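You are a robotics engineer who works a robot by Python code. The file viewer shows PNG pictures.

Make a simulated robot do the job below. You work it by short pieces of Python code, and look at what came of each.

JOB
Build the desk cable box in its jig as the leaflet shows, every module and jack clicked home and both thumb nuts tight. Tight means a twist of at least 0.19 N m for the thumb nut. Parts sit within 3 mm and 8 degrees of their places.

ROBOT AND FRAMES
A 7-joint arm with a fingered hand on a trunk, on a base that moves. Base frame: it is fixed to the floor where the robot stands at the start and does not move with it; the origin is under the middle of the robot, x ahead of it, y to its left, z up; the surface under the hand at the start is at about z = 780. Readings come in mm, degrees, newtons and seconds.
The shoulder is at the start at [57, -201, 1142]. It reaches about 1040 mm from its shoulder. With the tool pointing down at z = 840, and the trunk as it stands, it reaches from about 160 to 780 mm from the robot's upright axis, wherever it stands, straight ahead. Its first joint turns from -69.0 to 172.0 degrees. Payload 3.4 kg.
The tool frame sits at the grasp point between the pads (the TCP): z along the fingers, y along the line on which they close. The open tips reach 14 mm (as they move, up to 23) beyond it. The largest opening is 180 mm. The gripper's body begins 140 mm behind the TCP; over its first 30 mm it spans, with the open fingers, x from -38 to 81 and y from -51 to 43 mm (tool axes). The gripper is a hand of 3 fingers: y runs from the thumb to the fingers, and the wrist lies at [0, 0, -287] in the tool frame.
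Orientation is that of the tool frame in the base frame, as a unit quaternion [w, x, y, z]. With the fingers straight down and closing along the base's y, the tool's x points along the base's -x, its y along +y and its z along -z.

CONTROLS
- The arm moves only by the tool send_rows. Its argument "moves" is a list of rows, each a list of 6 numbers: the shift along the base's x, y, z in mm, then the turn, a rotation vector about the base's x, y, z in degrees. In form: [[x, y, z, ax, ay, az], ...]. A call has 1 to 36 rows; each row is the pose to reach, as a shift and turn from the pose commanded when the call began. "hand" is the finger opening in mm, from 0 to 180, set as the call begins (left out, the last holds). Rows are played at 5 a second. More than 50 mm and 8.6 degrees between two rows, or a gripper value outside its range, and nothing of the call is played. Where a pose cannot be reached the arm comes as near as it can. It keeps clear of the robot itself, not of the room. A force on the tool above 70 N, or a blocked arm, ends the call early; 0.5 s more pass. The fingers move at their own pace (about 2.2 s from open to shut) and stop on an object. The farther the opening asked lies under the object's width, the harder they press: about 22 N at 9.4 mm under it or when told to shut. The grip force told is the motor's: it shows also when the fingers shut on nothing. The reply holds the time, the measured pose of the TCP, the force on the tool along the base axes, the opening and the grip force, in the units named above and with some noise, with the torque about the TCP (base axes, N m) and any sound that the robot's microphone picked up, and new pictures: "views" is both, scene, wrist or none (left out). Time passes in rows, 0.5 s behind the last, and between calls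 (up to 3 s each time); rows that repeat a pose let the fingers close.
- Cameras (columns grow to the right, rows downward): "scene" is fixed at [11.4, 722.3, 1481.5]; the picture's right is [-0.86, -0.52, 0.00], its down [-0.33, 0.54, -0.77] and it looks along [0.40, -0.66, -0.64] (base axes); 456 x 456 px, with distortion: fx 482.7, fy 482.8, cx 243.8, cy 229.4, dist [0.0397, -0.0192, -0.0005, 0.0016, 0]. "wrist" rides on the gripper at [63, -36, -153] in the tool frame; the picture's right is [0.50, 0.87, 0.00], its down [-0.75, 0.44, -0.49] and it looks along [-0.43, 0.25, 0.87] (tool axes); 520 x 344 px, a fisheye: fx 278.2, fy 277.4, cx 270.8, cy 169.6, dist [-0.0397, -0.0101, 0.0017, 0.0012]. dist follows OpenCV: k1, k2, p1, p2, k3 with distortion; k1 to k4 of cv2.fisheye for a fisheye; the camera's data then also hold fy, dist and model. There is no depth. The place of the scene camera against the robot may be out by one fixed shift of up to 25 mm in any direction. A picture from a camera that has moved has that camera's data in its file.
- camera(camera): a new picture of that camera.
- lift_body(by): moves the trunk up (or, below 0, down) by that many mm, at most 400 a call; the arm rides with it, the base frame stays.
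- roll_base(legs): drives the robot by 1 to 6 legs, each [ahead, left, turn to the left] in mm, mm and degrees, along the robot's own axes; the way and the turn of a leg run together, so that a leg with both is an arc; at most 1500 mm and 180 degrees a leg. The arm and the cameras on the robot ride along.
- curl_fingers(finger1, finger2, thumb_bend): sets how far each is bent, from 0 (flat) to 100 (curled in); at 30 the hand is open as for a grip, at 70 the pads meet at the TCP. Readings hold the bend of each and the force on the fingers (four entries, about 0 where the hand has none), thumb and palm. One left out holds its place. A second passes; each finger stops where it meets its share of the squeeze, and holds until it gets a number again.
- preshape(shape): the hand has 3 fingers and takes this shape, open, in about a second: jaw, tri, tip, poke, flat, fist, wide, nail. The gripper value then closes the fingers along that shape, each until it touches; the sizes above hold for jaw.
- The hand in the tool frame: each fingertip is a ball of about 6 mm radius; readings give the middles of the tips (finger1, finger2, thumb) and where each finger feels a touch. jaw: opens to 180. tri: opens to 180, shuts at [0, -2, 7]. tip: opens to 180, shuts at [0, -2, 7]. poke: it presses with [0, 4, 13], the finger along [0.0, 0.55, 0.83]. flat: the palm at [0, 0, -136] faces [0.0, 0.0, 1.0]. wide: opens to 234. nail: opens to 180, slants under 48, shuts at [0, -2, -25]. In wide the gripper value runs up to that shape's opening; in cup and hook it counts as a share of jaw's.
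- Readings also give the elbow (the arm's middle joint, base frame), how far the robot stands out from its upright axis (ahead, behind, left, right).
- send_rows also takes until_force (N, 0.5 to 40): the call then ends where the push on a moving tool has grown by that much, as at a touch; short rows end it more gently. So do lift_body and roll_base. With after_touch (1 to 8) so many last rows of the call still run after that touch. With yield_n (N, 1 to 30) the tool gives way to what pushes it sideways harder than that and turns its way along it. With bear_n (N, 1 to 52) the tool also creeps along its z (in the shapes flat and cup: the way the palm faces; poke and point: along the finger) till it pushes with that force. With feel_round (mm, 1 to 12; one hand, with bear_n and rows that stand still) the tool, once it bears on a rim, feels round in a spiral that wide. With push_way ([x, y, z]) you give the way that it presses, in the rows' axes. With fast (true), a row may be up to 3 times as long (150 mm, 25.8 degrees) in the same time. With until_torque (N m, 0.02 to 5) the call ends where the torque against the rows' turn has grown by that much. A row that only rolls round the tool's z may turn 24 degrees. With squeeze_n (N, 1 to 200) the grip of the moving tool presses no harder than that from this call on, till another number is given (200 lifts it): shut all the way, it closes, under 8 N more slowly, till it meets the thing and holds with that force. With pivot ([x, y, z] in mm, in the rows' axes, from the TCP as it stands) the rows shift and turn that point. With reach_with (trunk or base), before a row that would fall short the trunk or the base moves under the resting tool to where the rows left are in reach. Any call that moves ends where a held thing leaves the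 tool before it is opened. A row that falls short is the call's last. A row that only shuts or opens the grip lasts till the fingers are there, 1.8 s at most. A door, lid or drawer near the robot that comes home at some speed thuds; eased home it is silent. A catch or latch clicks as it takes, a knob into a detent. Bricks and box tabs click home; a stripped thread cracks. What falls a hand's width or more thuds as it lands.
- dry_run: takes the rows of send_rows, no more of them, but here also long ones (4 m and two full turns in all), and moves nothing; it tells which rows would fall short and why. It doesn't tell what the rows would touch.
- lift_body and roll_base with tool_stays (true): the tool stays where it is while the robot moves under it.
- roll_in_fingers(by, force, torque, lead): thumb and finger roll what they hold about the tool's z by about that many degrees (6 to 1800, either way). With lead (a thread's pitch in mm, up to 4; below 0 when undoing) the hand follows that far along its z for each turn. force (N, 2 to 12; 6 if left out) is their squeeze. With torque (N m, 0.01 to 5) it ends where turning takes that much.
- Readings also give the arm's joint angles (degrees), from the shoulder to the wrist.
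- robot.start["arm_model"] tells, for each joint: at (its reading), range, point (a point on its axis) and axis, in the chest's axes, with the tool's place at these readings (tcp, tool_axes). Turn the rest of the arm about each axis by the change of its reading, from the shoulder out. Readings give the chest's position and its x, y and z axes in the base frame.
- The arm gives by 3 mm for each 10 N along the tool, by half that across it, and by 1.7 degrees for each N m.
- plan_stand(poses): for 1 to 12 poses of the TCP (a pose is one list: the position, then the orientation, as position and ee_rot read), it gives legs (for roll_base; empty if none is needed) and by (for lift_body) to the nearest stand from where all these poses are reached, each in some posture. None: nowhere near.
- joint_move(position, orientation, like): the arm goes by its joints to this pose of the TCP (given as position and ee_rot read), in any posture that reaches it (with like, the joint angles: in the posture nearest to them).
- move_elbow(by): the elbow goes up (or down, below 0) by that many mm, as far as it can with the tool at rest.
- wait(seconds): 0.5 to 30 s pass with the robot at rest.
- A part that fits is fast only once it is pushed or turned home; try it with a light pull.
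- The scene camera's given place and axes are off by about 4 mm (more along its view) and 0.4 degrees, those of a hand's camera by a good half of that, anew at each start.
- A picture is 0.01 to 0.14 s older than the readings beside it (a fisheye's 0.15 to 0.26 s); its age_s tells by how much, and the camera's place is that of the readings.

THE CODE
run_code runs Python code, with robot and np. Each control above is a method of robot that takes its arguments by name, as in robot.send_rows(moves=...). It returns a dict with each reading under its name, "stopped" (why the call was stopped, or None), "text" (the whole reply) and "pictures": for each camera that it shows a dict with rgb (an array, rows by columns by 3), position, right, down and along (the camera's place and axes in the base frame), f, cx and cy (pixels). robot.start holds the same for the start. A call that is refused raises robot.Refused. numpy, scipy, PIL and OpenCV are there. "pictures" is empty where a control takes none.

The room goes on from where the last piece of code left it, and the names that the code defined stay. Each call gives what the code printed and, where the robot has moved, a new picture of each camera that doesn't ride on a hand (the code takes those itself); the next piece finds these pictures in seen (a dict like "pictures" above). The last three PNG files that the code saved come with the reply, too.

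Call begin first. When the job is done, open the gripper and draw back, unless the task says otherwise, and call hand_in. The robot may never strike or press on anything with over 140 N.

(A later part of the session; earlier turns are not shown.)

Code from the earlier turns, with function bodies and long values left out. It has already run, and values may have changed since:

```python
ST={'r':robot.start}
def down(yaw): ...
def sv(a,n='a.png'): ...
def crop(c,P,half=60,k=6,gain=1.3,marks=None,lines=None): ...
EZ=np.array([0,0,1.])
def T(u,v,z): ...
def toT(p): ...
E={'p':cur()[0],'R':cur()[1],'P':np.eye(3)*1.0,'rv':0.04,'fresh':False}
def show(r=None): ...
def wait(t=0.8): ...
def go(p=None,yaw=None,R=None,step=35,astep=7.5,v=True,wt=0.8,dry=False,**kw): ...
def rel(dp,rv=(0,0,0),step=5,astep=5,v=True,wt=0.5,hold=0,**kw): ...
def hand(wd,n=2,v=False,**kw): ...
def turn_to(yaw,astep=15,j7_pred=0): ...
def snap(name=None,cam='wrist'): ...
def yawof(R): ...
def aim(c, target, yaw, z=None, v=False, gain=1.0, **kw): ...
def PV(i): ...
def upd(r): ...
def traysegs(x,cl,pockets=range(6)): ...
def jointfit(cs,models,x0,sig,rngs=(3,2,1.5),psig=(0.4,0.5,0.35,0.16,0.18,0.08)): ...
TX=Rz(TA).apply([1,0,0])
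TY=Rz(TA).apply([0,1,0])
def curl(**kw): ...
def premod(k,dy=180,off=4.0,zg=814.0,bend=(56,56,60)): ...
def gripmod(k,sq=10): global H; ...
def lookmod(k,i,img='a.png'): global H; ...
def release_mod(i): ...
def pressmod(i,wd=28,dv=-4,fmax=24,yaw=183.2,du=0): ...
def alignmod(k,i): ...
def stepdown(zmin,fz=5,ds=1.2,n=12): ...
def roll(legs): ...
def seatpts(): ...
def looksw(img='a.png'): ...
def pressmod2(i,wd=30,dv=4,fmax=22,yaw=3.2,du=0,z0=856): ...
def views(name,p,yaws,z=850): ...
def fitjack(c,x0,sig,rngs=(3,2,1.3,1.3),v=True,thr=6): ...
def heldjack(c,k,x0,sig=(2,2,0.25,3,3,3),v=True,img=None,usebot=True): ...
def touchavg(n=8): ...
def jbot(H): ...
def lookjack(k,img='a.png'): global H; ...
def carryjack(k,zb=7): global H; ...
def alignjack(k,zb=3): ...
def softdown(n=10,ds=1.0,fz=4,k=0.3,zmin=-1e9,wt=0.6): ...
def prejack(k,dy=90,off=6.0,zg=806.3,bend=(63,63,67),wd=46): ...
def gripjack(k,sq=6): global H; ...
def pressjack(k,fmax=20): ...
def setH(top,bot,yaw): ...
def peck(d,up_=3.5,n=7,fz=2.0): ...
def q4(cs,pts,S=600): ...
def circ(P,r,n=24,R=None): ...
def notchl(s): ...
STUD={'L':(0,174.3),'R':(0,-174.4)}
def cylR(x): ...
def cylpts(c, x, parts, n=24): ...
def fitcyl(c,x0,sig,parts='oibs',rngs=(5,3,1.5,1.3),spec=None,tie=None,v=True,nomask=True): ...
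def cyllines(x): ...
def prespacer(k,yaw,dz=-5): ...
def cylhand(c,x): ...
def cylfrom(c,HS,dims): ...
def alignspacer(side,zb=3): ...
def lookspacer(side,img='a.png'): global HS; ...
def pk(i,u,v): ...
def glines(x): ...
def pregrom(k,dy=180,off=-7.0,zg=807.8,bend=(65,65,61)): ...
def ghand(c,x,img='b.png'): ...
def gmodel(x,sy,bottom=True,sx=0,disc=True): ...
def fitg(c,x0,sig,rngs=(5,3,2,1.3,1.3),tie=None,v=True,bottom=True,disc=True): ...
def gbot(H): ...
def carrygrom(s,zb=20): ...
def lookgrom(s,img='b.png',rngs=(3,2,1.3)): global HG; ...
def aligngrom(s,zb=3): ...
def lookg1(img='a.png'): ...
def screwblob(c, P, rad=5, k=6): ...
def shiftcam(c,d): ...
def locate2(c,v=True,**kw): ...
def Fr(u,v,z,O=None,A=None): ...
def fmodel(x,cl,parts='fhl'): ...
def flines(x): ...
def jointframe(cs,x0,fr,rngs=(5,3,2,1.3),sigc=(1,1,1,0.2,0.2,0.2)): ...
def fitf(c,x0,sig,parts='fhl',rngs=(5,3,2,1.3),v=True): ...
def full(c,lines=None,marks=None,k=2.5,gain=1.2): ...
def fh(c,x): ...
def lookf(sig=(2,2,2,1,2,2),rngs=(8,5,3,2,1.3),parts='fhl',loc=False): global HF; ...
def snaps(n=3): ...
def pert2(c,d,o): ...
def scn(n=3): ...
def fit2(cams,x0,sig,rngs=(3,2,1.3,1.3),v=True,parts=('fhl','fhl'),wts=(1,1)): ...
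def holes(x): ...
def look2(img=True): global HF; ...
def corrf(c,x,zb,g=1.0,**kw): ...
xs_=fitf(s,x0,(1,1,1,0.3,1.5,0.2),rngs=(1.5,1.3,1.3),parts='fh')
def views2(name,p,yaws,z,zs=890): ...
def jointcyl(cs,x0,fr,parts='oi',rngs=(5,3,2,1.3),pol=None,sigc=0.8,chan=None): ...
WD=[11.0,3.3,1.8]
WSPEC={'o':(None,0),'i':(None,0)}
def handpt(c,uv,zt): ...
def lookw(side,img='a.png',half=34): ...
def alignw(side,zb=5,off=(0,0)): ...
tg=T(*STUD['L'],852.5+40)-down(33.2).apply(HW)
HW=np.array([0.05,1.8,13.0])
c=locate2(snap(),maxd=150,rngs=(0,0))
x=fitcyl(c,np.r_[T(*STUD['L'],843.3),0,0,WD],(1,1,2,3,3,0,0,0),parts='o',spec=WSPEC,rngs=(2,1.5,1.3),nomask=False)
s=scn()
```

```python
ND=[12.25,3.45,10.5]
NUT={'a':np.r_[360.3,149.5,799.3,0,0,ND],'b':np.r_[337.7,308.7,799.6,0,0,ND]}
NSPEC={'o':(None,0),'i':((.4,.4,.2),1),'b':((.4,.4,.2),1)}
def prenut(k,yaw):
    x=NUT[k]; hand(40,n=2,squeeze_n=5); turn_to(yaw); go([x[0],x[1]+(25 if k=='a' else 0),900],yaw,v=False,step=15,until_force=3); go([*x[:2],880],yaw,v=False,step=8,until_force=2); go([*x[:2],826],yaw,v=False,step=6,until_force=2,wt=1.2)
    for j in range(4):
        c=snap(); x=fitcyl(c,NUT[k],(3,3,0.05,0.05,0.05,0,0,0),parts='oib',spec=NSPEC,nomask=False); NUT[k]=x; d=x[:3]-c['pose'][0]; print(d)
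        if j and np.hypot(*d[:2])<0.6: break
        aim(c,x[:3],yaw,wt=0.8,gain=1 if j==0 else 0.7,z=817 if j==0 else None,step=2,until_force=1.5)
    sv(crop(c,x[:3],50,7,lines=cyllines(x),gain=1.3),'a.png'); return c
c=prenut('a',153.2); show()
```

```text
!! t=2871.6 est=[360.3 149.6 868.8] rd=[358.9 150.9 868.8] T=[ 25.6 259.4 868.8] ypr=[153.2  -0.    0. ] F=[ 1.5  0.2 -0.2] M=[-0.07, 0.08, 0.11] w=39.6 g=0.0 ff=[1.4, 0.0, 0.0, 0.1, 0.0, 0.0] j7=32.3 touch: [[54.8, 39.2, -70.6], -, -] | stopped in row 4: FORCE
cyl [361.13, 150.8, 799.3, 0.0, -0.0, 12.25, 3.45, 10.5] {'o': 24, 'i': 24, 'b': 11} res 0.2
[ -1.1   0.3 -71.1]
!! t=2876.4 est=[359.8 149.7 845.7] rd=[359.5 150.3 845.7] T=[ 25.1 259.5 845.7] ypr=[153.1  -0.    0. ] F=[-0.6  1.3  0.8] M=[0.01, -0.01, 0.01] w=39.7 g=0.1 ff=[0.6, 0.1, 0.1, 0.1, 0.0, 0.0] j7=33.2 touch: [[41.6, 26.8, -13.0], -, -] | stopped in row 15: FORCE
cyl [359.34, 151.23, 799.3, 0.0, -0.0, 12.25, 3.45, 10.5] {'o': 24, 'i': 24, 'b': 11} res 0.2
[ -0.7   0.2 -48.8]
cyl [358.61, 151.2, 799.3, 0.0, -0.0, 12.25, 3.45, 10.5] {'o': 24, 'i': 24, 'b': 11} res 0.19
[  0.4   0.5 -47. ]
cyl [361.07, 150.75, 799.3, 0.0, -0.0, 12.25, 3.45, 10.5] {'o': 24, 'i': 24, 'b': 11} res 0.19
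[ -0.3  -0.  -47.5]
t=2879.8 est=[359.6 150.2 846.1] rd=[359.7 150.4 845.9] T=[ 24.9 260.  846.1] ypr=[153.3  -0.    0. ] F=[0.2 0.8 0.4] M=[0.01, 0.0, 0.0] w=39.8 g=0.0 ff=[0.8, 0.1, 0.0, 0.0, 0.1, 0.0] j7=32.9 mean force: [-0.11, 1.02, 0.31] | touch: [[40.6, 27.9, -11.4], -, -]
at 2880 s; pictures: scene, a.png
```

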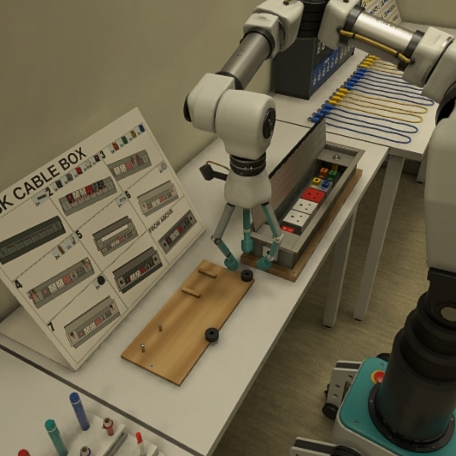

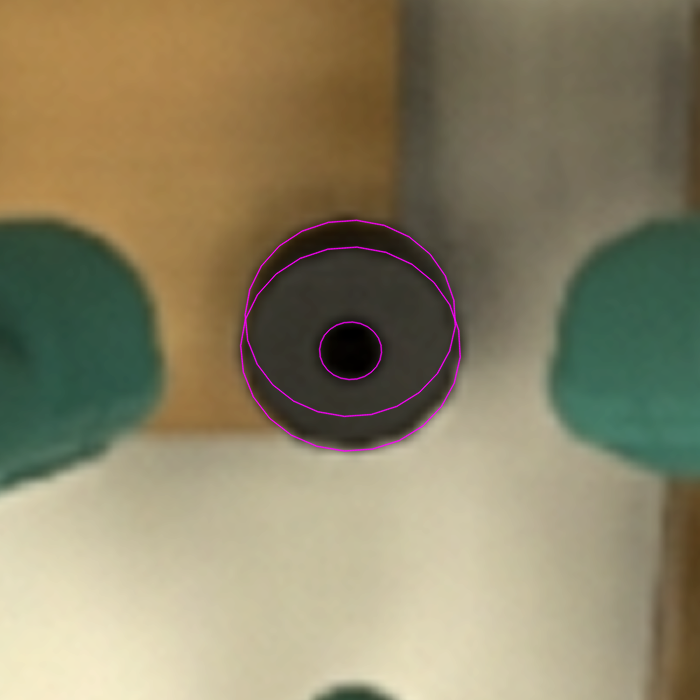

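```python
rel([0,30,0],step=4,until_force=3,wt=0.5); hand(26,n=3); turn_to(183.2)
s=scn(); x=fitf(s,xs_,(1,1,1,0.3,1.5,0.2),rngs=(1.5,1.3,1.3),parts='fh'); print(holes(x))
def prenut(k,yaw):
    x=NUT[k]; go([*E['p'][:2],828],yaw,v=False,step=6,until_force=2); go([*x[:2],828],yaw,v=False,step=4,until_force=1.5,wt=1.2)
    for j in range(4):
        c=snap(); x=fitcyl(c,NUT[k],(3,3,0.05,0.05,0.05,0,0,0),parts='oib',spec=NSPEC,nomask=False); NUT[k]=x; d=x[:3]-c['pose'][0]; print(d)
        if j and np.hypot(*d[:2])<0.6: break
        aim(c,x[:3],yaw,wt=0.8,gain=1 if j==0 else 0.7,z=817 if j==0 else None,step=2,until_force=1.5)
    sv(crop(c,x[:3],50,7,lines=cyllines(x),gain=1.3),'a.png'); return c
c=prenut('a',183.2); show()
```

```text
t=2882.4 est=[359.4 180.1 846. ] rd=[356.8 179.6 846. ] T=[ 26.4 289.9 846. ] ypr=[153.3  -0.    0. ] F=[ 0.  -0.3  0.5] M=[0.0, 0.02, 0.03] w=40.0 g=0.1 ff=[0.0, 0.0, 0.0, 0.0, 0.1, 0.0] j7=33.0 mean force: [-0.25, 0.06, -0.37]
f [348.15, -111.74, 839.23, 3.29, -0.87, 0.19] n 109 res 0.29
[array([ -1.3,  -1. , -12.7]), array([ -0.5,  -0.7, -13.9])]
cyl [360.66, 150.45, 799.3, 0.0, -0.0, 12.25, 3.45, 10.5] {'o': 22, 'i': 24, 'b': 11} res 0.22
[  0.5  -0.7 -28.5]
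cyl [360.74, 150.4, 799.3, 0.0, -0.0, 12.25, 3.45, 10.5] {'o': 20, 'i': 24, 'b': 10} res 0.25
[ -0.9   0.5 -18. ]
cyl [360.69, 150.04, 799.3, 0.0, -0.0, 12.25, 3.45, 10.5] {'o': 20, 'i': 24, 'b': 11} res 0.29
[ -1.   -0.6 -18.8]
cyl [359.63, 148.42, 799.3, 0.0, -0.0, 12.25, 3.45, 10.5] {'o': 20, 'i': 24, 'b': 11} res 0.26
[ -0.2  -1.2 -18.5]
t=2897.2 est=[360. 149. 817.] rd=[359.2 150.4 815.9] T=[ 25.3 258.9 817. ] ypr=[-176.6   -0.     0. ] F=[0.4 0.2 0.1] M=[-0.01, -0.01, -0.02] w=26.4 g=0.0 ff=[0.0, 0.1, 0.0, 0.0, 0.1, 0.0] j7=4.6 mean force: [0.18, 0.05, 0.04]
at 2897 s; pictures: scene, a.png
```

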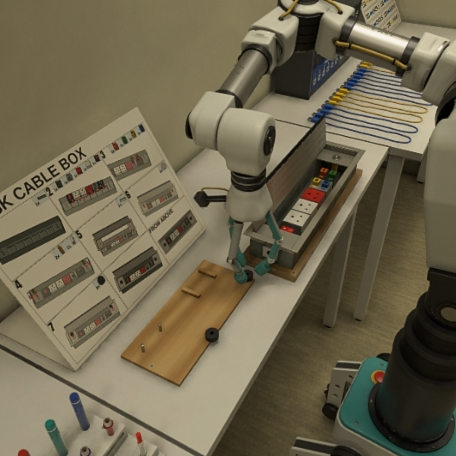

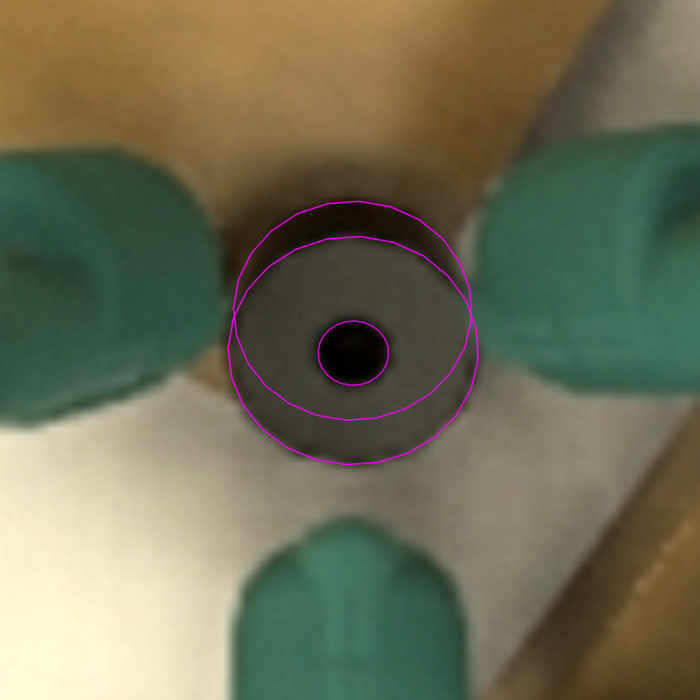

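```python
rel([0,0.5,810.3-E['p'][2]],step=1.5,until_force=1.5,wt=0.8)
c=snap(); x=fitcyl(c,NUT['a'],(3,3,0.05,0.05,0.05,0,0,0),parts='oib',spec=NSPEC,nomask=False); print(x[:3]-c['pose'][0])
hand(0,n=6,squeeze_n=5); wait(0.6); show(); print(ST['r']['fingertips'])
c=snap(); sv(crop(c,x[:3],36,9,gain=1.6),'b.png')
rel([0,0,10],step=2.5,wt=0.8); print(touchavg(5))
c=snap(); sv(crop(c,x[:3]+[0,0,10],36,9,gain=1.6),'a.png')
```

```text
t=2899.5 est=[360.  149.5 810.3] rd=[358.9 148.5 810.6] T=[ 25.3 259.3 810.3] ypr=[-176.6   -0.     0. ] F=[ 0.3 -0.2  0.2] M=[-0.02, 0.02, -0.01] w=26.4 g=0.0 ff=[0.1, 0.1, 0.0, 0.0, 0.0, 0.1] j7=4.8 mean force: [0.08, -0.24, -0.15]
cyl [358.79, 149.77, 799.31, 0.0, -0.0, 12.25, 3.45, 10.5] {'o': 20, 'i': 24, 'b': 11} res 0.32
[  0.3   0.4 -11.9]
t=2901.7 est=[360.  149.5 810.3] rd=[358.5 149.1 811.7] T=[ 25.3 259.3 810.3] ypr=[-176.6   -0.     0. ] F=[-0.4 -0.4  2.4] M=[0.02, 0.01, 0.0] w=15.8 g=5.2 ff=[4.4, 3.9, 0.1, 0.1, 4.7, 0.1] j7=4.8 mean force: [0.26, -0.12, 2.99] | touch: [[12.3, 4.6, 13.3], [-9.5, 2.9, 13.4], [-2.4, -11.9, 12.9]]
[[10.9, 7.3, 6.9], [-10.3, 6.1, 5.8], [0.6, -11.7, 5.9]]
t=2903.7 est=[360.  149.5 820.4] rd=[359.9 150.6 820.9] T=[ 25.3 259.4 820.4] ypr=[-176.6   -0.     0. ] F=[-0.2  0.   0.2] M=[-0.01, 0.01, -0.02] w=15.8 g=5.3 ff=[3.9, 3.5, 0.0, 0.1, 3.7, 0.1] j7=4.5 mean force: [0.11, 0.02, -0.01] | touch: [[12.3, 4.3, 12.4], [-10.1, 4.0, 12.4], [-1.7, -13.4, 13.6]]
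[[ 12.2   3.7  13. ]
 [-10.2   2.9  13. ]
 [ -2.  -12.8  12.9]]
at 2906 s; pictures: scene, b.png, a.png
```

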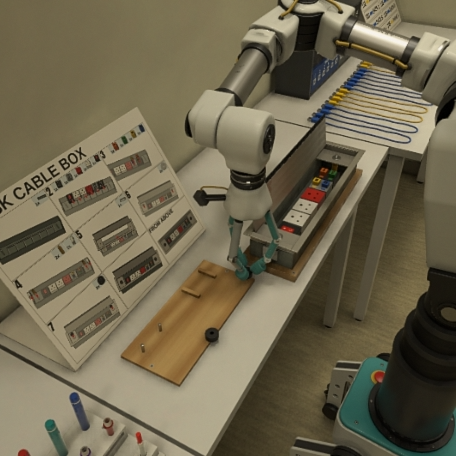

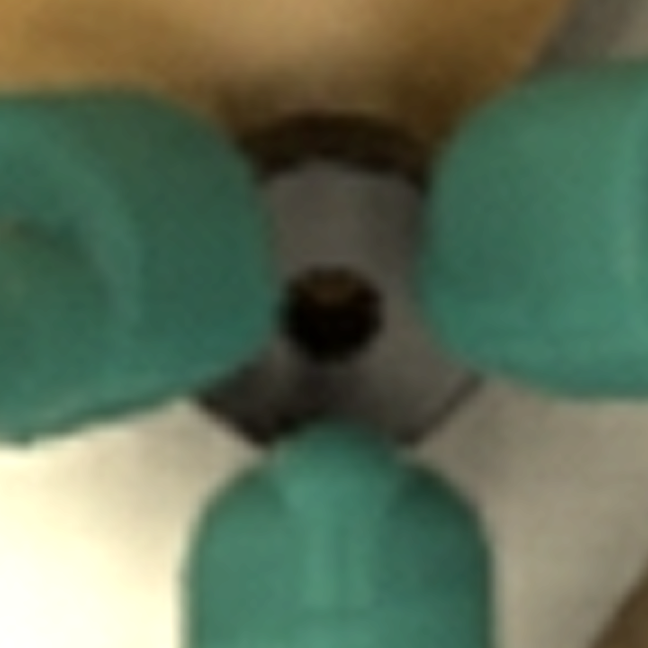

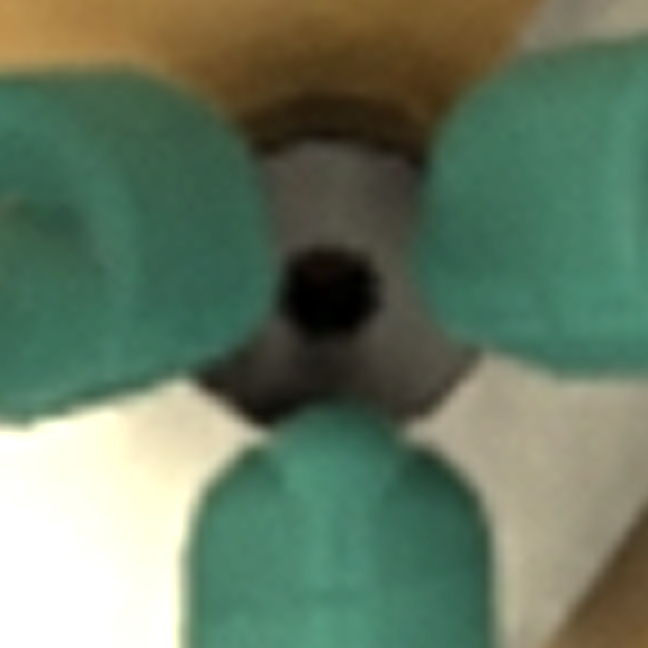

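```python
p,R=c['pose']; x=fitcyl(c,np.r_[p+R.apply([0.8,-0.8,12.9]),0,0,ND],(2,2,0.05,3,3,0,0,0),parts='oib',spec=NSPEC,nomask=False,rngs=(3,2,1.3)); HN=cylhand(c,x); print(HN)
sv(np.hstack([crop(c,x[:3],36,9,gain=1.6),crop(c,x[:3],36,9,gain=1.6,lines=cyllines(x))]),'b.png')
rel([-15,45,0],step=5,until_force=3,v=False); go([*E['p'][:2],985],v=False,step=15); turn_to(160)
go(T(-3,174.3,985),160,v=False,step=15)
tg=T(*STUD['L'],852.5+32)-down(160).apply(HN[1]); go(tg,160,step=6,until_force=2,wt=1.2)
def lookn(side,img='a.png',half=36):
    global HN
    c=locate2(snap(),maxd=190,rngs=(0,0)); x=fitcyl(c,cylfrom(c,HN,ND),(1,1,0.05,1,1,0,0,0),parts='oib',spec={'o':(None,0),'i':((.4,.4,.2),1),'b':(None,0)},nomask=False,rngs=(2,1.5,1.3),v=False); HN=cylhand(c,x)
    bot=x[:3]+cylR(x).apply([0,0,-x[7]]); e=toT(bot)-[*STUD[side],852.5]; print('hand',np.round(HN,1).tolist(),'nut bottom - stud top',e.round(2),'tilt',x[3:5].round(1),ST['r']['mean force'])
    L=cyllines(x)+[circ(T(*STUD[side],852.5),3),circ(T(*STUD[side],843.5),3),circ(T(*STUD[side],843.5),11)]
    k=int(330/half); sv(np.hstack([crop(c,bot,half,k,gain=1.6),crop(c,bot,half,k,gain=1.6,lines=L)]),img); return c,x,e
c,x,e=lookn('L')
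```

```text
cyl [361.27, 150.75, 809.03, 0.03, 1.31, 12.25, 3.45, 10.5] {'o': 7, 'i': 19, 'b': 6} res 0.2
(array([ 0.6, -0.6, 12.9]), array([ 0.4, -0.7, 23.4]))
t=2922.6 est=[338.7  62.7 908. ] rd=[337.6  61.8 909. ] T=[ -0.7 173.8 908. ] ypr=[160.   0.   0.] F=[-0.3  0.2  0.4] M=[-0.02, 0.01, 0.0] w=15.8 g=5.0 ff=[3.6, 3.2, 0.0, 0.0, 3.2, 0.0] j7=27.8 mean force: [0.08, 0.07, 0.02] | touch: [[11.5, 4.3, 13.0], [-10.3, 3.4, 12.9], [-2.2, -13.3, 12.9]]
screws [[-1.7, -0.2]] locate [0.95, -0.47, -0.14, 0.05, -0.03, 0.04] edges 0 0 pts 4 0.07
hand [[0.6, -0.7, 12.9], [0.5, -0.8, 23.4]] nut bottom - stud top [-1.  -0.2 34. ] tilt [0.6 0.7] [0.08, 0.07, 0.02]
at 2923 s; pictures: scene, b.png, a.png
```

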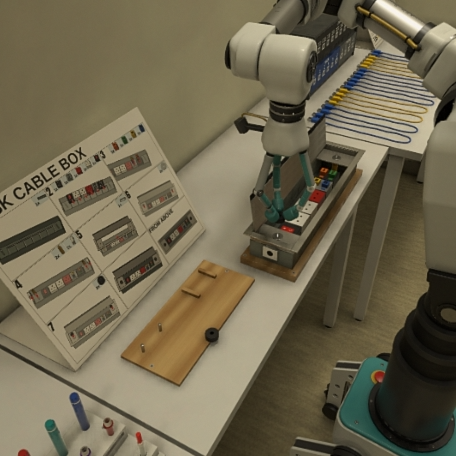

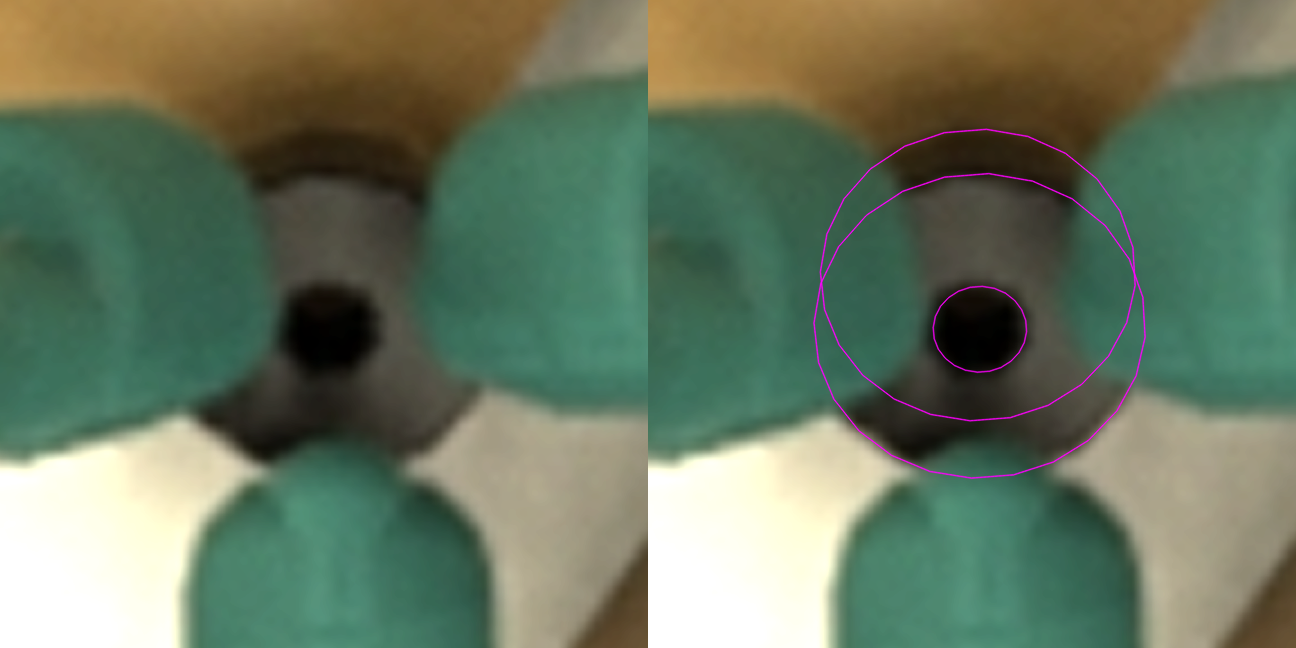

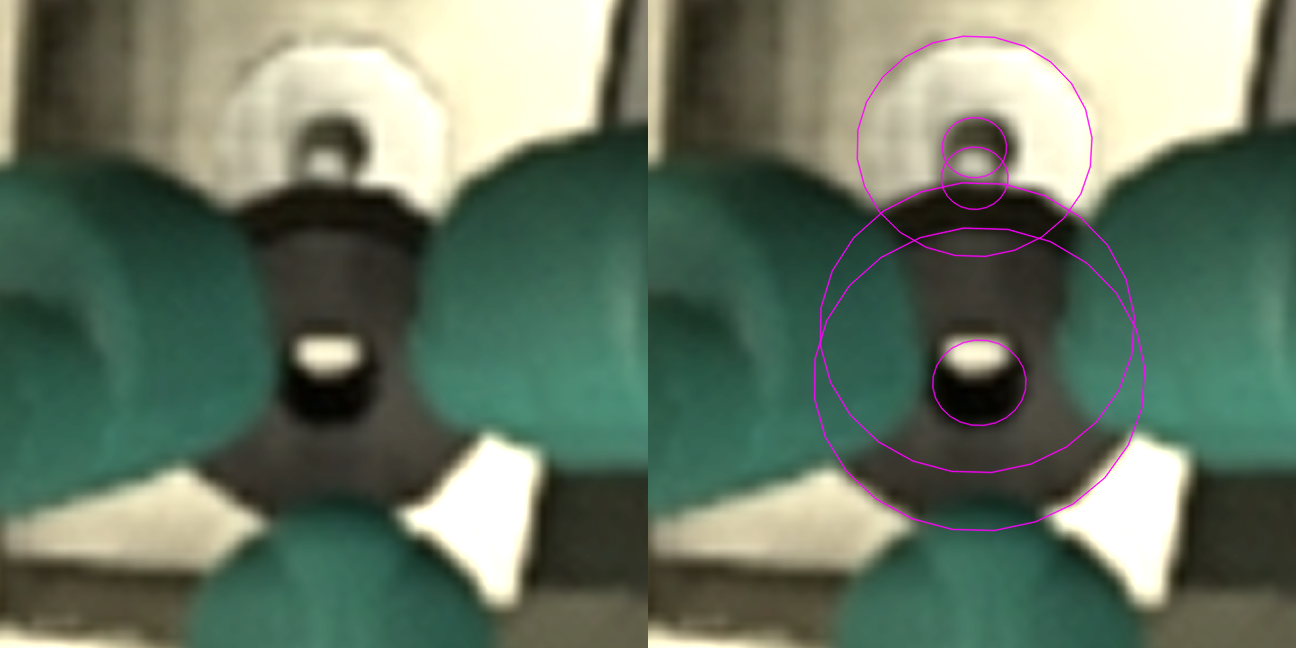

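```python
def alignn(side,zb=3):
    for j in range(4):
        c,x,e=lookn(side)
        if j and np.hypot(*e[:2])<0.5 and abs(e[2]-zb)<1.5: break
        g=1 if j==0 else 0.6
        rel(-g*(e[0]*TX+e[1]*TY)+(zb-e[2])*EZ,step=2,until_force=1.5,wt=1.0,v=False)
    return c,x,e
c,x,e=alignn('L',3); show()
softdown(13,ds=1,fz=1.8); c,x,e=lookn('L'); show()
```

```text
screws [[-1.7, -0.2]] locate [0.95, -0.47, -0.14, 0.05, -0.03, 0.04] edges 0 0 pts 4 0.07
hand [[0.6, -0.7, 12.9], [0.5, -0.9, 23.4]] nut bottom - stud top [-1.  -0.2 34. ] tilt [0.8 0.3] [0.08, 0.07, 0.02]
screws [[-1.0, -0.3]] locate [0.28, -0.19, -0.3, 0.14, -0.01, 0.03] edges 0 0 pts 4 0.07
hand [[0.8, -0.7, 12.9], [0.7, -0.9, 23.4]] nut bottom - stud top [0.3 0.6 1.9] tilt [1.  0.2] [-0.1, -0.25, -0.12]
screws [[-1.8, -0.7]] locate [0.2, -0.32, -0.23, 0.1, -0.01, 0.02] edges 0 0 pts 4 0.07
hand [[0.7, -0.7, 12.9], [0.6, -0.9, 23.4]] nut bottom - stud top [-0.6  0.3  2.2] tilt [1.  0.3] [0.19, 0.04, -0.03]
screws [[-1.5, -0.3]] locate [-0.09, -0.57, -0.15, 0.08, -0.01, 0.01] edges 0 0 pts 4 0.06
hand [[0.8, -0.6, 12.9], [0.7, -0.8, 23.4]] nut bottom - stud top [-0.   0.1  2.4] tilt [1.  0.2] [-0.16, 0.1, -0.25]
t=2930.3 est=[339.9  62.4 878.8] rd=[338.2  62.7 877.9] T=[  0.4 173.5 878.8] ypr=[160.   0.   0.] F=[0.6 0.6 0.7] M=[0.02, 0.01, 0.02] w=15.8 g=5.4 ff=[3.7, 3.2, 0.0, 0.0, 3.2, 0.0] j7=28.6 mean force: [-0.16, 0.1, -0.25] | touch: [[12.0, 4.5, 12.5], [-10.2, 3.6, 12.6], [-2.0, -12.3, 12.3]]
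877.8 [339.2, 61.7, 877.4] [ 0.1  0.  -0. ] [3.6, 3.2] 3.2
876.8 [338.9, 64.2, 877.3] [-0.   0.6 -0.4] [3.6, 3.2] 3.2
875.8 [338.9, 64.2, 875.6] [-0.2  0.  -0.6] [3.7, 3.2] 3.2
874.8 [339.1, 61.5, 874.5] [ 0.1 -0.2 -0.3] [3.7, 3.2] 3.2
873.8 [340.1, 61.3, 873.8] [-0.2  0.1 -0.2] [3.6, 3.2] 3.2
872.9 [340.3, 61.4, 873.6] [-1.1  0.4  2. ] [3.8, 4.0] 3.5
screws [[-1.7, 0.3]] locate [-0.23, -0.17, -0.07, 0.04, 0.01, 0.01] edges 0 0 pts 4 0.03
hand [[0.6, -0.8, 12.9], [0.5, -1.0, 23.4]] nut bottom - stud top [ 0.3 -0.6 -2.2] tilt [1.  0.3] [-1.05, 0.41, 2.05]
t=2937.1 est=[339.8  62.4 872.9] rd=[340.3  61.4 873.6] T=[  0.3 173.5 872.9] ypr=[160.    0.    0.1] F=[-1.2  0.1  1.8] M=[0.02, 0.02, 0.0] w=15.8 g=4.6 ff=[3.8, 4.0, 0.0, 0.0, 3.5, 0.0] j7=28.5 mean force: [-1.05, 0.41, 2.05] | touch: [[11.6, 4.2, 13.6], [-10.3, 2.5, 12.8], [-2.5, -14.1, 12.8]]
at 2937 s; pictures: scene, a.png
```

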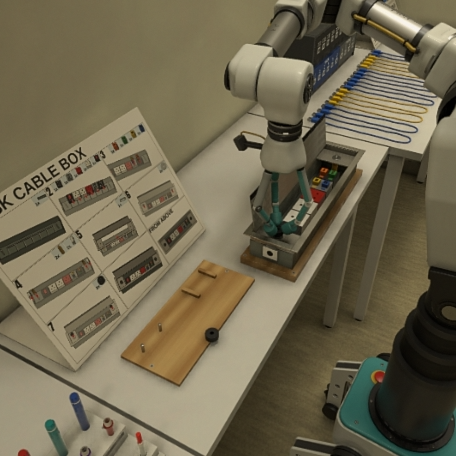

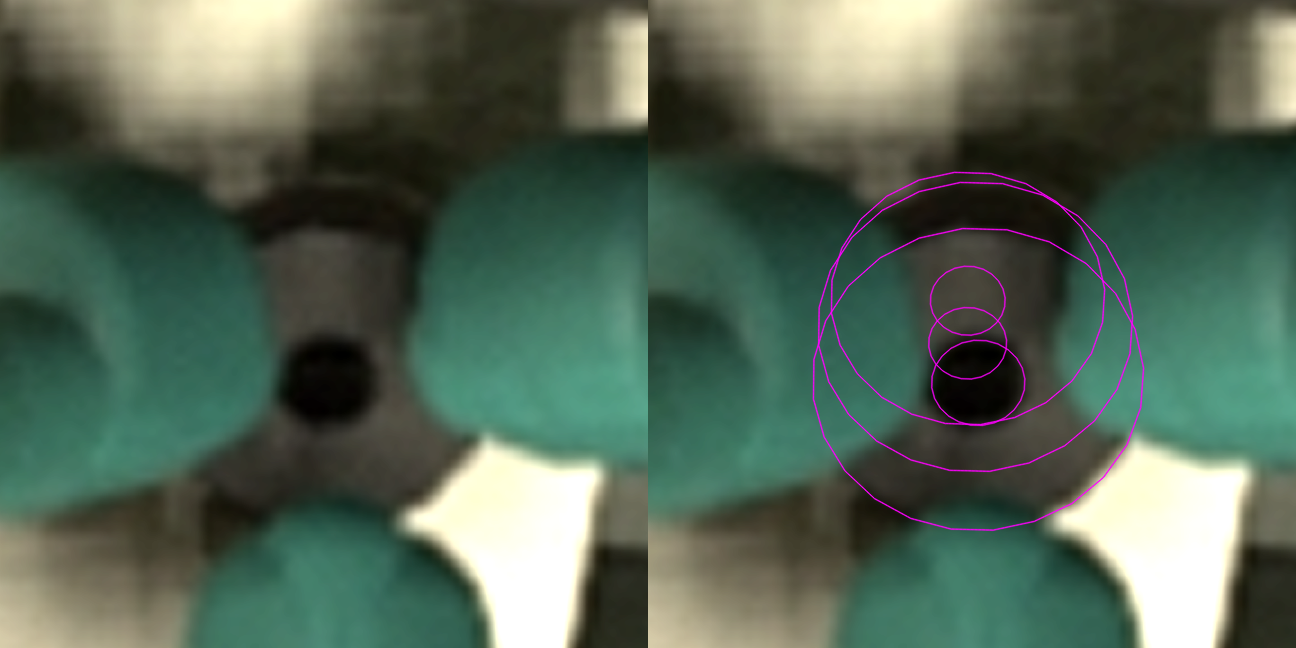

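```python
def ease(n=6,fz=2.0,k=0.35,dzmax=0.7,v=True):
    for j in range(n):
        F=np.array(ST['r']['mean force']); lat=np.where(np.abs(F[:2])>0.4,np.clip(F[:2]*k,-0.6,0.6),0); dz=np.clip((F[2]-fz)*0.3,-dzmax,dzmax)
        rel([*lat,dz],v=False,wt=0.8); r=ST['r']
        if v: print(E['p'].round(1),r['position'],r['mean force'],r['torque'],r['finger forces'][:2],r['finger forces'][4])
ease(8)
c,x,e=lookn('L')
```

```text
[339.4  62.6 872.9] [337.5, 62.9, 872.6] [0.0, 0.08, -0.01] [0.01, -0.01, 0.02] [3.8, 3.4] 3.3
[339.4  62.6 872.3] [337.5, 62.9, 872.6] [-0.06, -0.19, 0.15] [0.01, 0.01, -0.02] [3.8, 3.3] 3.4
[339.4  62.6 871.7] [338.4, 62.0, 871.4] [-0.27, -0.01, -0.26] [0.0, 0.0, 0.01] [3.1, 3.8] 3.1
[339.4  62.6 871. ] [338.5, 63.7, 871.1] [-1.35, -2.13, -0.66] [-0.04, 0.0, 0.0] [4.2, 4.1] 2.2
[338.9  62.  870.3] [338.5, 63.4, 870.6] [-1.79, -1.39, 0.87] [-0.01, 0.01, 0.02] [3.7, 3.9] 2.8
[338.3  61.5 870. ] [339.7, 62.3, 870.2] [0.06, 0.3, -0.28] [0.05, -0.01, -0.04] [3.1, 2.8] 3.8
[338.3  61.5 869.3] [339.5, 62.0, 870.1] [1.1, 1.28, 2.22] [0.03, -0.07, -0.03] [3.1, 2.6] 5.9
[338.7  62.  869.4] [339.5, 62.2, 870.1] [0.89, -0.41, 2.65] [0.03, -0.01, -0.02] [3.6, 3.2] 4.8
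screws [[-0.8, -0.8]] locate [0.22, -0.11, -0.25, 0.11, -0.01, 0.01] edges 0 0 pts 4 0.04
hand [[0.5, -0.5, 12.9], [0.4, -0.7, 23.4]] nut bottom - stud top [-0.2 -0.2 -4.9] tilt [1.1 0.3] [0.89, -0.41, 2.65]
at 2947 s; pictures: scene, a.png
```

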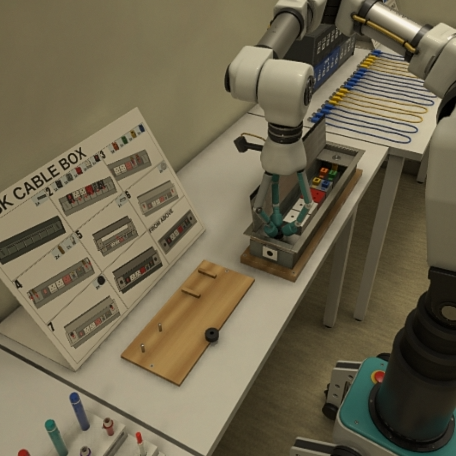

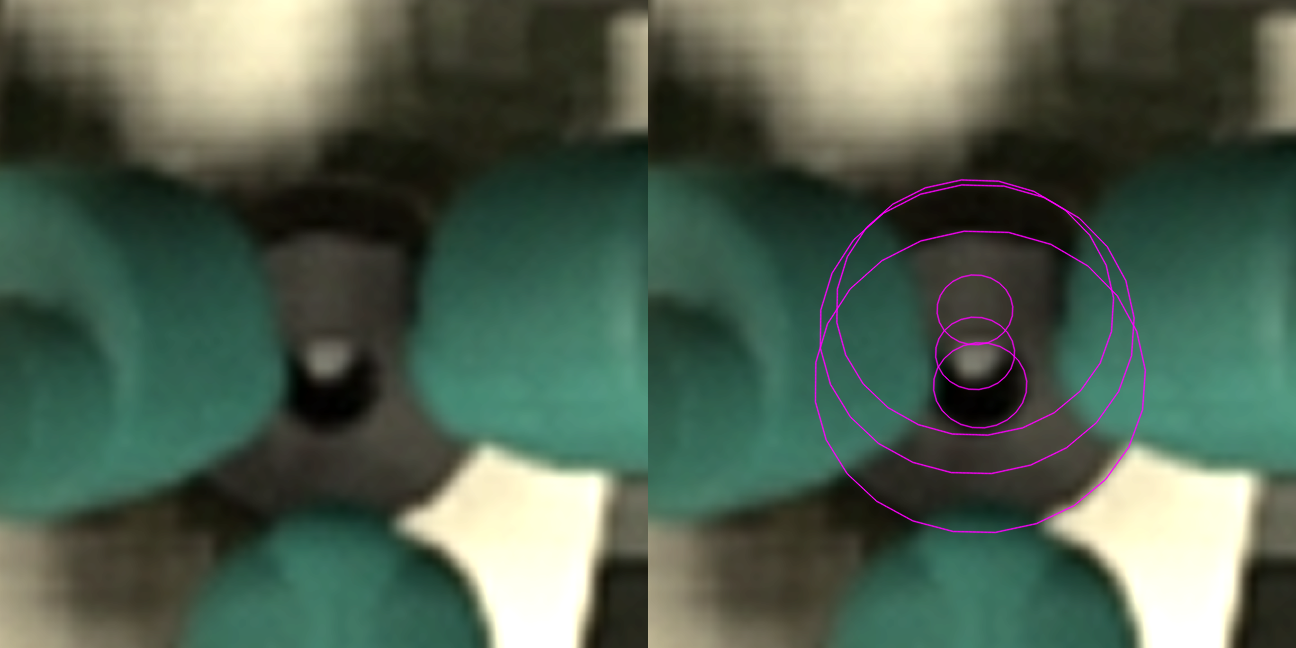

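```python
c=snap()
sv(np.hstack([crop(c,T(*STUD['L'],852),60,6,gain=1.5)]),'a.png')
from PIL import Image
Image.fromarray(c['rgb']).resize((1040,688)).save('b.png')
```

```text
at 2947 s; pictures: a.png, b.png
```

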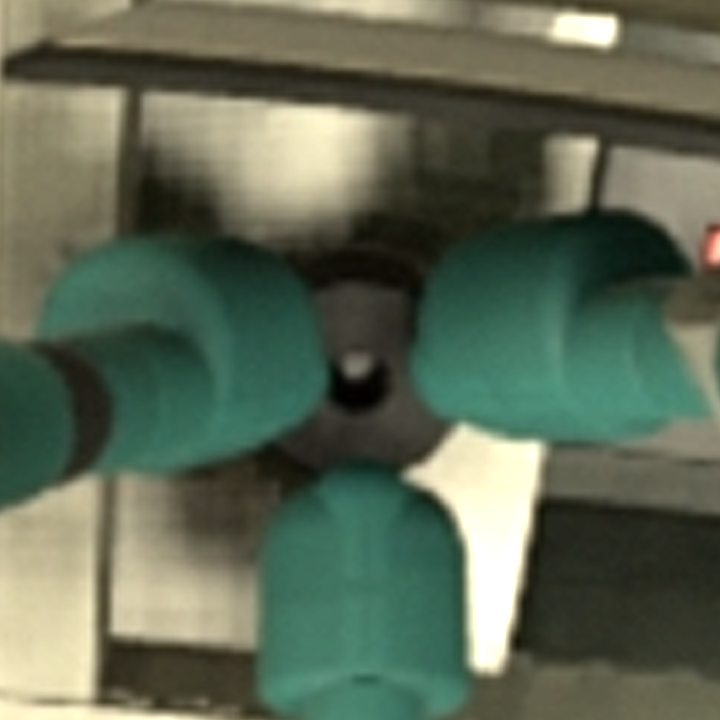

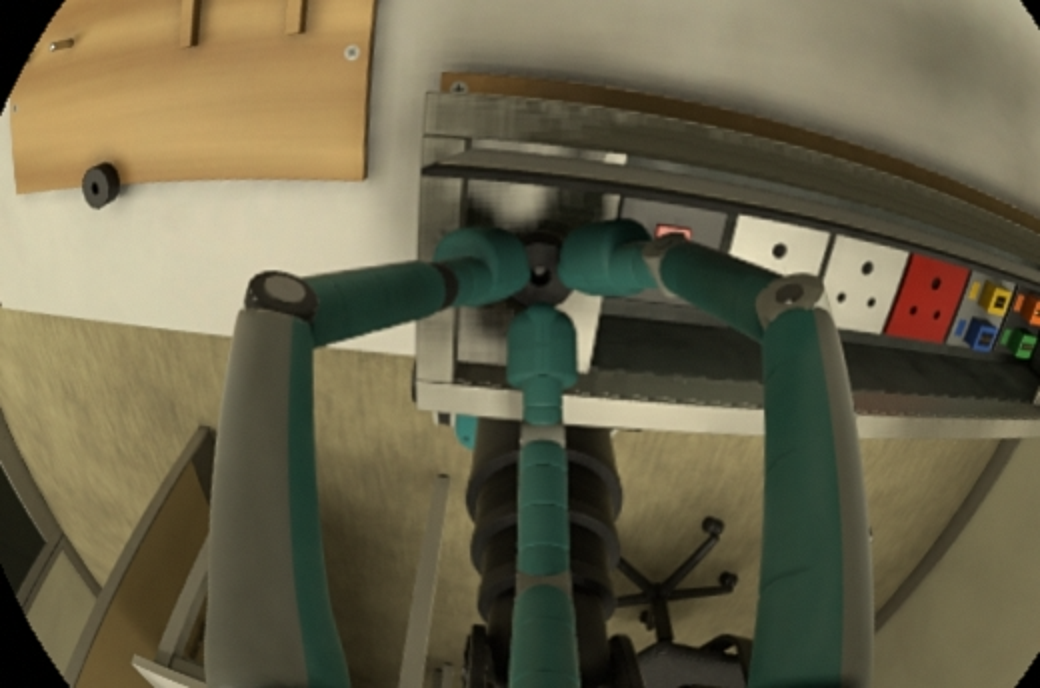

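```python
print(HN, ND)
def tw(deg,astep=4,wt=0.8,**kw):
    r=rel([0,0,0],[0,0,deg],astep=astep,v=False,wt=0,**kw); st=r['stopped']
    if wt: wait(wt)
    q=ST['r']; print(round(yawof(E['R']),1),E['p'].round(1),q['position'],'F',q.get('mean force',q['force']),'M',q['torque'],'w',q['gripper_width'],q['finger forces'][:2],q['finger forces'][4],st or '')
    return r
for j in range(3): tw(-8,until_torque=0.1)
```

```text
(array([ 0.5, -0.5, 12.9]), array([ 0.4, -0.7, 23.4])) [12.25, 3.45, 10.5]
152.0 [338.7  62.  869.4] [339.4, 62.3, 870.0] F [-0.88, 0.08, 2.9] M [0.02, 0.02, 0.0] w 15.5 [3.6, 3.1] 3.7 
144.0 [338.7  62.  869.4] [338.5, 62.2, 869.6] F [0.89, -1.16, 2.67] M [0.01, -0.05, 0.0] w 15.5 [4.4, 2.7] 3.8 
136.0 [338.7  62.  869.4] [338.6, 62.3, 869.5] F [-0.87, -0.47, 2.48] M [0.01, -0.03, 0.01] w 15.5 [4.0, 3.5] 3.3
at 2952 s; pictures: scene
```

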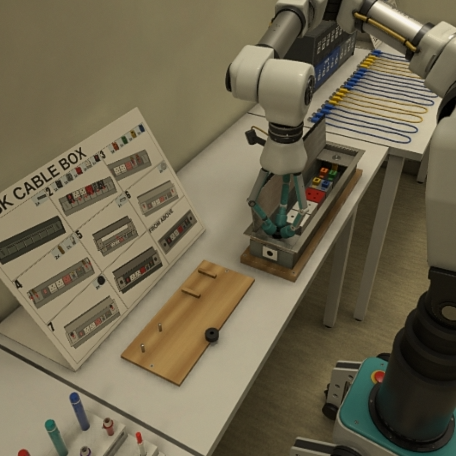

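```python
hand(22,n=4); wait(0.8); show(); print(ST['r']['mean force'],ST['r']['fingertips'])
c0=snap()
tw(14,until_force=2); tw(14,until_force=2)
c=snap()
x=fitcyl(c,[*T(*STUD['L'],857),0,0,12.25,3.45,10.5],(2,2,0.05,1,1,0,0,0),parts='oib',spec=NSPEC,nomask=False)
print(toT(x[:3]))
sv(np.hstack([crop(c0,T(*STUD['L'],852),45,7,gain=1.6),crop(c,T(*STUD['L'],852),45,7,gain=1.6,lines=cyllines(x))]),'a.png')
```

```text
t=2954.6 est=[338.7  62.  869.4] rd=[338.5  63.6 869.9] T=[ -0.8 173.1 869.4] ypr=[136.    0.    0.1] F=[ 0.3 -0.1 -0.6] M=[0.03, -0.01, -0.01] w=21.4 g=0.0 ff=[0.0, 0.1, 0.0, 0.1, 0.0, 0.0] j7=52.1 mean force: [-0.05, -0.05, -0.21]
[-0.05, -0.05, -0.21] [[14.3, 8.3, 6.5], [-14.8, 9.4, 7.3], [-0.4, -16.7, 8.1]]
150.0 [338.7  62.  869.4] [338.9, 62.8, 868.6] F [0.17, -0.09, 0.77] M [0.0, -0.04, -0.03] w 22.0 [0.7, 0.0] 0.1 
164.0 [338.7  62.  869.3] [339.5, 63.0, 868.6] F [-0.05, -0.3, -0.09] M [-0.01, 0.02, -0.02] w 21.0 [0.0, 0.0] 0.0 
cyl [338.51, 63.06, 857.0, 0.07, -0.28, 12.25, 3.45, 10.5] {'o': 15, 'i': 19, 'b': 3} res 0.22
[ -0.9 174.2 857. ]
at 2959 s; pictures: scene, a.png
```

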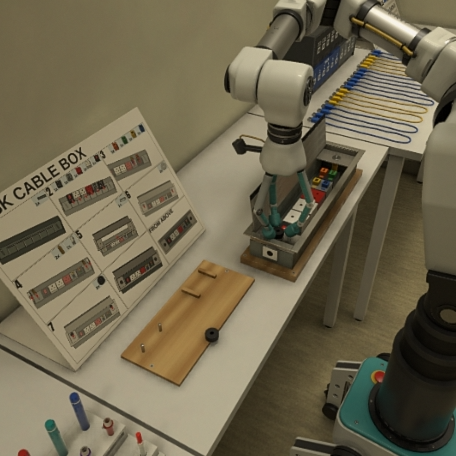

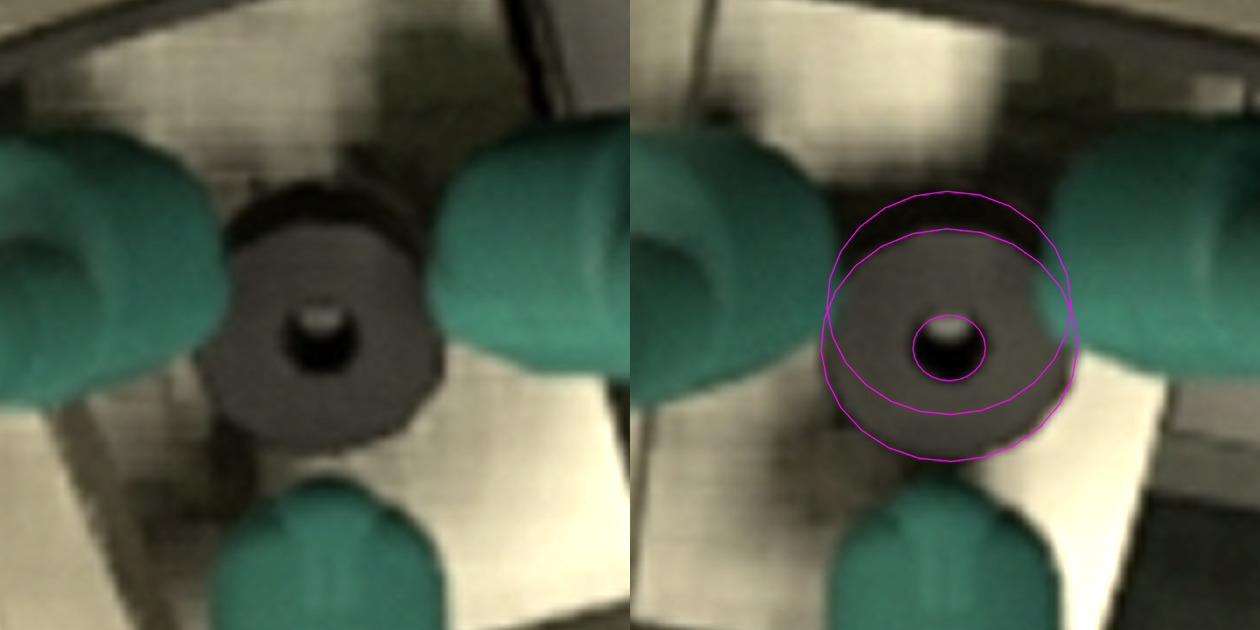

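```python
def stroke(y0,y1,sq=5,ut=0.1,press=0.7,wo=22,v=True,null=True):
    # starts open at yaw y0
    hand(0,n=3,squeeze_n=sq); 
    rel([0,0,-press],v=False,wt=0.6); q0=ST['r']; F0=np.array(q0['mean force'])
    d=y1-yawof(E['R']); d=(d+180)%360-180
    r=rel([0,0,0],[0,0,d],astep=5,v=False,wt=0,until_torque=ut); st=r['stopped']; Mend=r['torque']
    wait(0.6); q=ST['r']; F=np.array(q['mean force']); ye=yawof(E['R'])
    hand(wo,n=2)
    Fm=(F0+F)/2; lat=np.clip(Fm[:2]*0.15,-0.4,0.4) if null else np.zeros(2)
    d=y0-yawof(E['R']); d=(d+180)%360-180
    r=rel([*lat,press],[0,0,d],astep=7,v=False,wt=0); q2=r
    if v: print(q['time_s'],round(ye,1),E['p'].round(1),'F0',F0,'F',F,'Mz',q0['torque'][2],Mend[2],q['torque'][2],'w',q['gripper_width'],q['finger forces'][:2],q['finger forces'][4],'back',q2['finger forces'][:2],q2['finger forces'][4],st or '')
    return st,F0,F,q
for j in range(6):
    st,F0,F,q=stroke(164,135)
    if st: break
c=snap()
sv(np.hstack([crop(c,T(*STUD['L'],852),45,7,gain=1.6)]),'a.png')
```

```text
2963.4 135.0 [338.9  62.2 869.3] F0 [0.8 0.8 4.5] F [0.9 1.4 5. ] Mz 0.01 0.07 0.04 w 13.4 [7.4, 4.3] 7.0 back [0.1, 0.0] 0.1 
2970.6 135.0 [338.9  62.3 869.3] F0 [ 0.1 -1.5  3.1] F [0.7 2.6 2.7] Mz 0.0 0.04 -0.01 w 17.3 [3.6, 3.9] 5.0 back [0.0, 0.1] 0.0 
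2978.0 135.0 [338.9  62.2 869.3] F0 [ 0.2 -0.4  2.6] F [-0.4 -0.8  3.6] Mz 0.0 0.05 0.03 w 15.3 [6.9, 4.3] 4.2 back [0.0, 0.0] 0.0 
2985.2 135.0 [339.1  62.3 869.3] F0 [-0.1 -0.2  6.5] F [2.2 1.4 6.8] Mz 0.02 0.05 0.05 w 8.6 [9.4, 4.6] 8.0 back [0.1, 0.0] 0.1 
2992.6 135.0 [338.9  62.3 869.3] F0 [-1.  -0.6  4.7] F [-1.8  0.3  2.4] Mz 0.02 0.04 0.01 w 15.2 [5.0, 7.4] 3.2 back [0.1, 0.0] 0.1 
2999.5 135.0 [339.   62.2 869.3] F0 [-0.5 -0.   4.4] F [ 1.3 -0.6  4.6] Mz 0.02 0.02 0.01 w 11.5 [9.3, 4.8] 5.4 back [0.0, 0.0] 0.0
at 3002 s; pictures: scene, a.png
```

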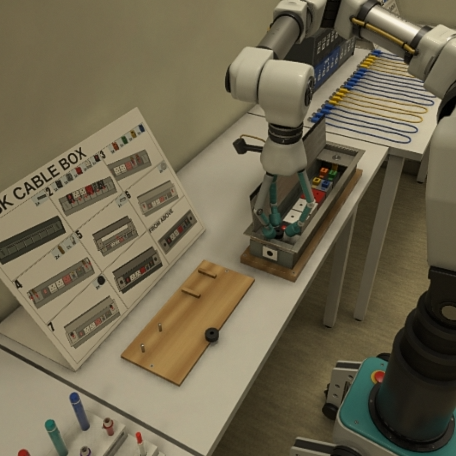

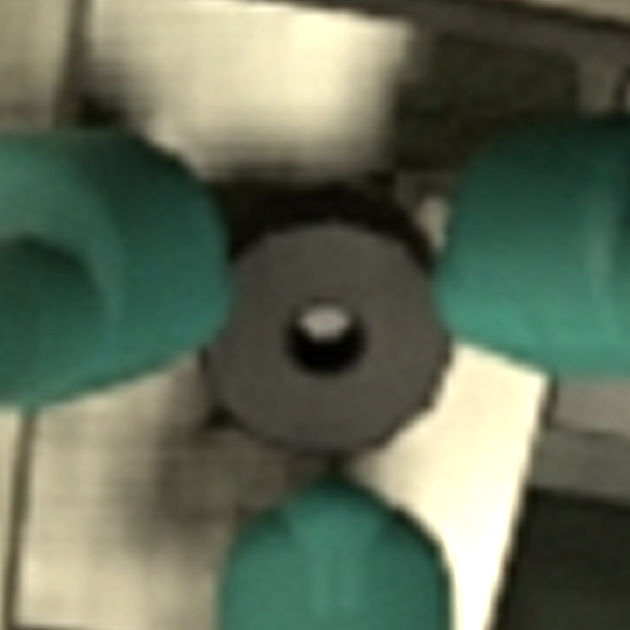

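```python
rel([0,0,5],v=False); tw(-14); hand(11,n=4,squeeze_n=5); wait(0.8); show(); print(ST['r']['fingertips'])
for j in range(14):
    rel([0,0,-0.7],v=False,wt=0.8); q=ST['r']; print(E['p'].round(2),q['position'],q['mean force'],q['finger forces'],q['gripper_width'])
    if q['mean force'][2]>6: break
print(q['touch'],q['fingertips'])
c=snap()
sv(np.hstack([crop(c,T(*STUD['L'],852),45,7,gain=1.6)]),'a.png')
```

```text
150.0 [339.   62.3 874.3] [338.9, 62.0, 873.4] F [0.25, 0.14, 0.0] M [0.02, -0.02, -0.04] w 23.6 [0.0, 0.0] 0.1 
t=3007.8 est=[339.   62.3 874.3] rd=[338.9  62.  873.4] T=[ -0.5 173.4 874.3] ypr=[150.    0.    0.1] F=[0.3 0.8 0.2] M=[0.0, -0.02, 0.03] w=10.8 g=0.0 ff=[0.1, 0.0, 0.1, 0.0, 0.1, 0.0] j7=38.7 mean force: [0.0, 0.18, -0.02]
[[10.1, 6.0, 6.8], [-10.9, 5.7, 7.4], [-0.2, -12.2, 7.1]]
[339.   62.3 873.6] [338.4, 61.5, 873.4] [-0.19, -0.02, -0.05] [0.0, 0.0, 0.0, 0.0, 0.0, 0.0] 10.8
[339.   62.3 872.9] [338.4, 62.2, 871.8] [-0.4, 0.26, -0.12] [0.0, 0.1, 0.0, 0.0, 0.0, 0.1] 10.8
[339.   62.3 872.2] [338.4, 62.2, 871.8] [0.18, -0.34, 0.01] [0.0, 0.0, 0.0, 0.0, 0.0, 0.0] 10.8
[339.   62.3 871.5] [338.9, 63.1, 871.1] [-0.14, 0.12, 0.75] [1.9, 0.1, 0.1, 0.0, 0.0, 0.1] 10.3
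[339.   62.3 870.8] [338.9, 63.6, 870.7] [0.02, -0.74, 3.58] [3.7, 0.1, 0.1, 0.0, 0.0, 0.1] 10.8
[339.   62.3 870.1] [338.8, 63.6, 870.9] [-0.12, -1.04, 3.94] [4.6, 0.0, 0.1, 0.0, 0.0, 0.1] 10.6
[339.   62.3 869.4] [337.9, 63.0, 871.7] [0.62, -1.61, 7.3] [7.3, 0.0, 0.0, 0.0, 0.1, 0.0] 10.5
[[11.9, 5.3, 14.3], None, None] [[11.7, 6.0, 6.6], [-10.9, 5.7, 7.4], [-0.2, -12.2, 7.1]]
at 3016 s; pictures: scene, a.png
```

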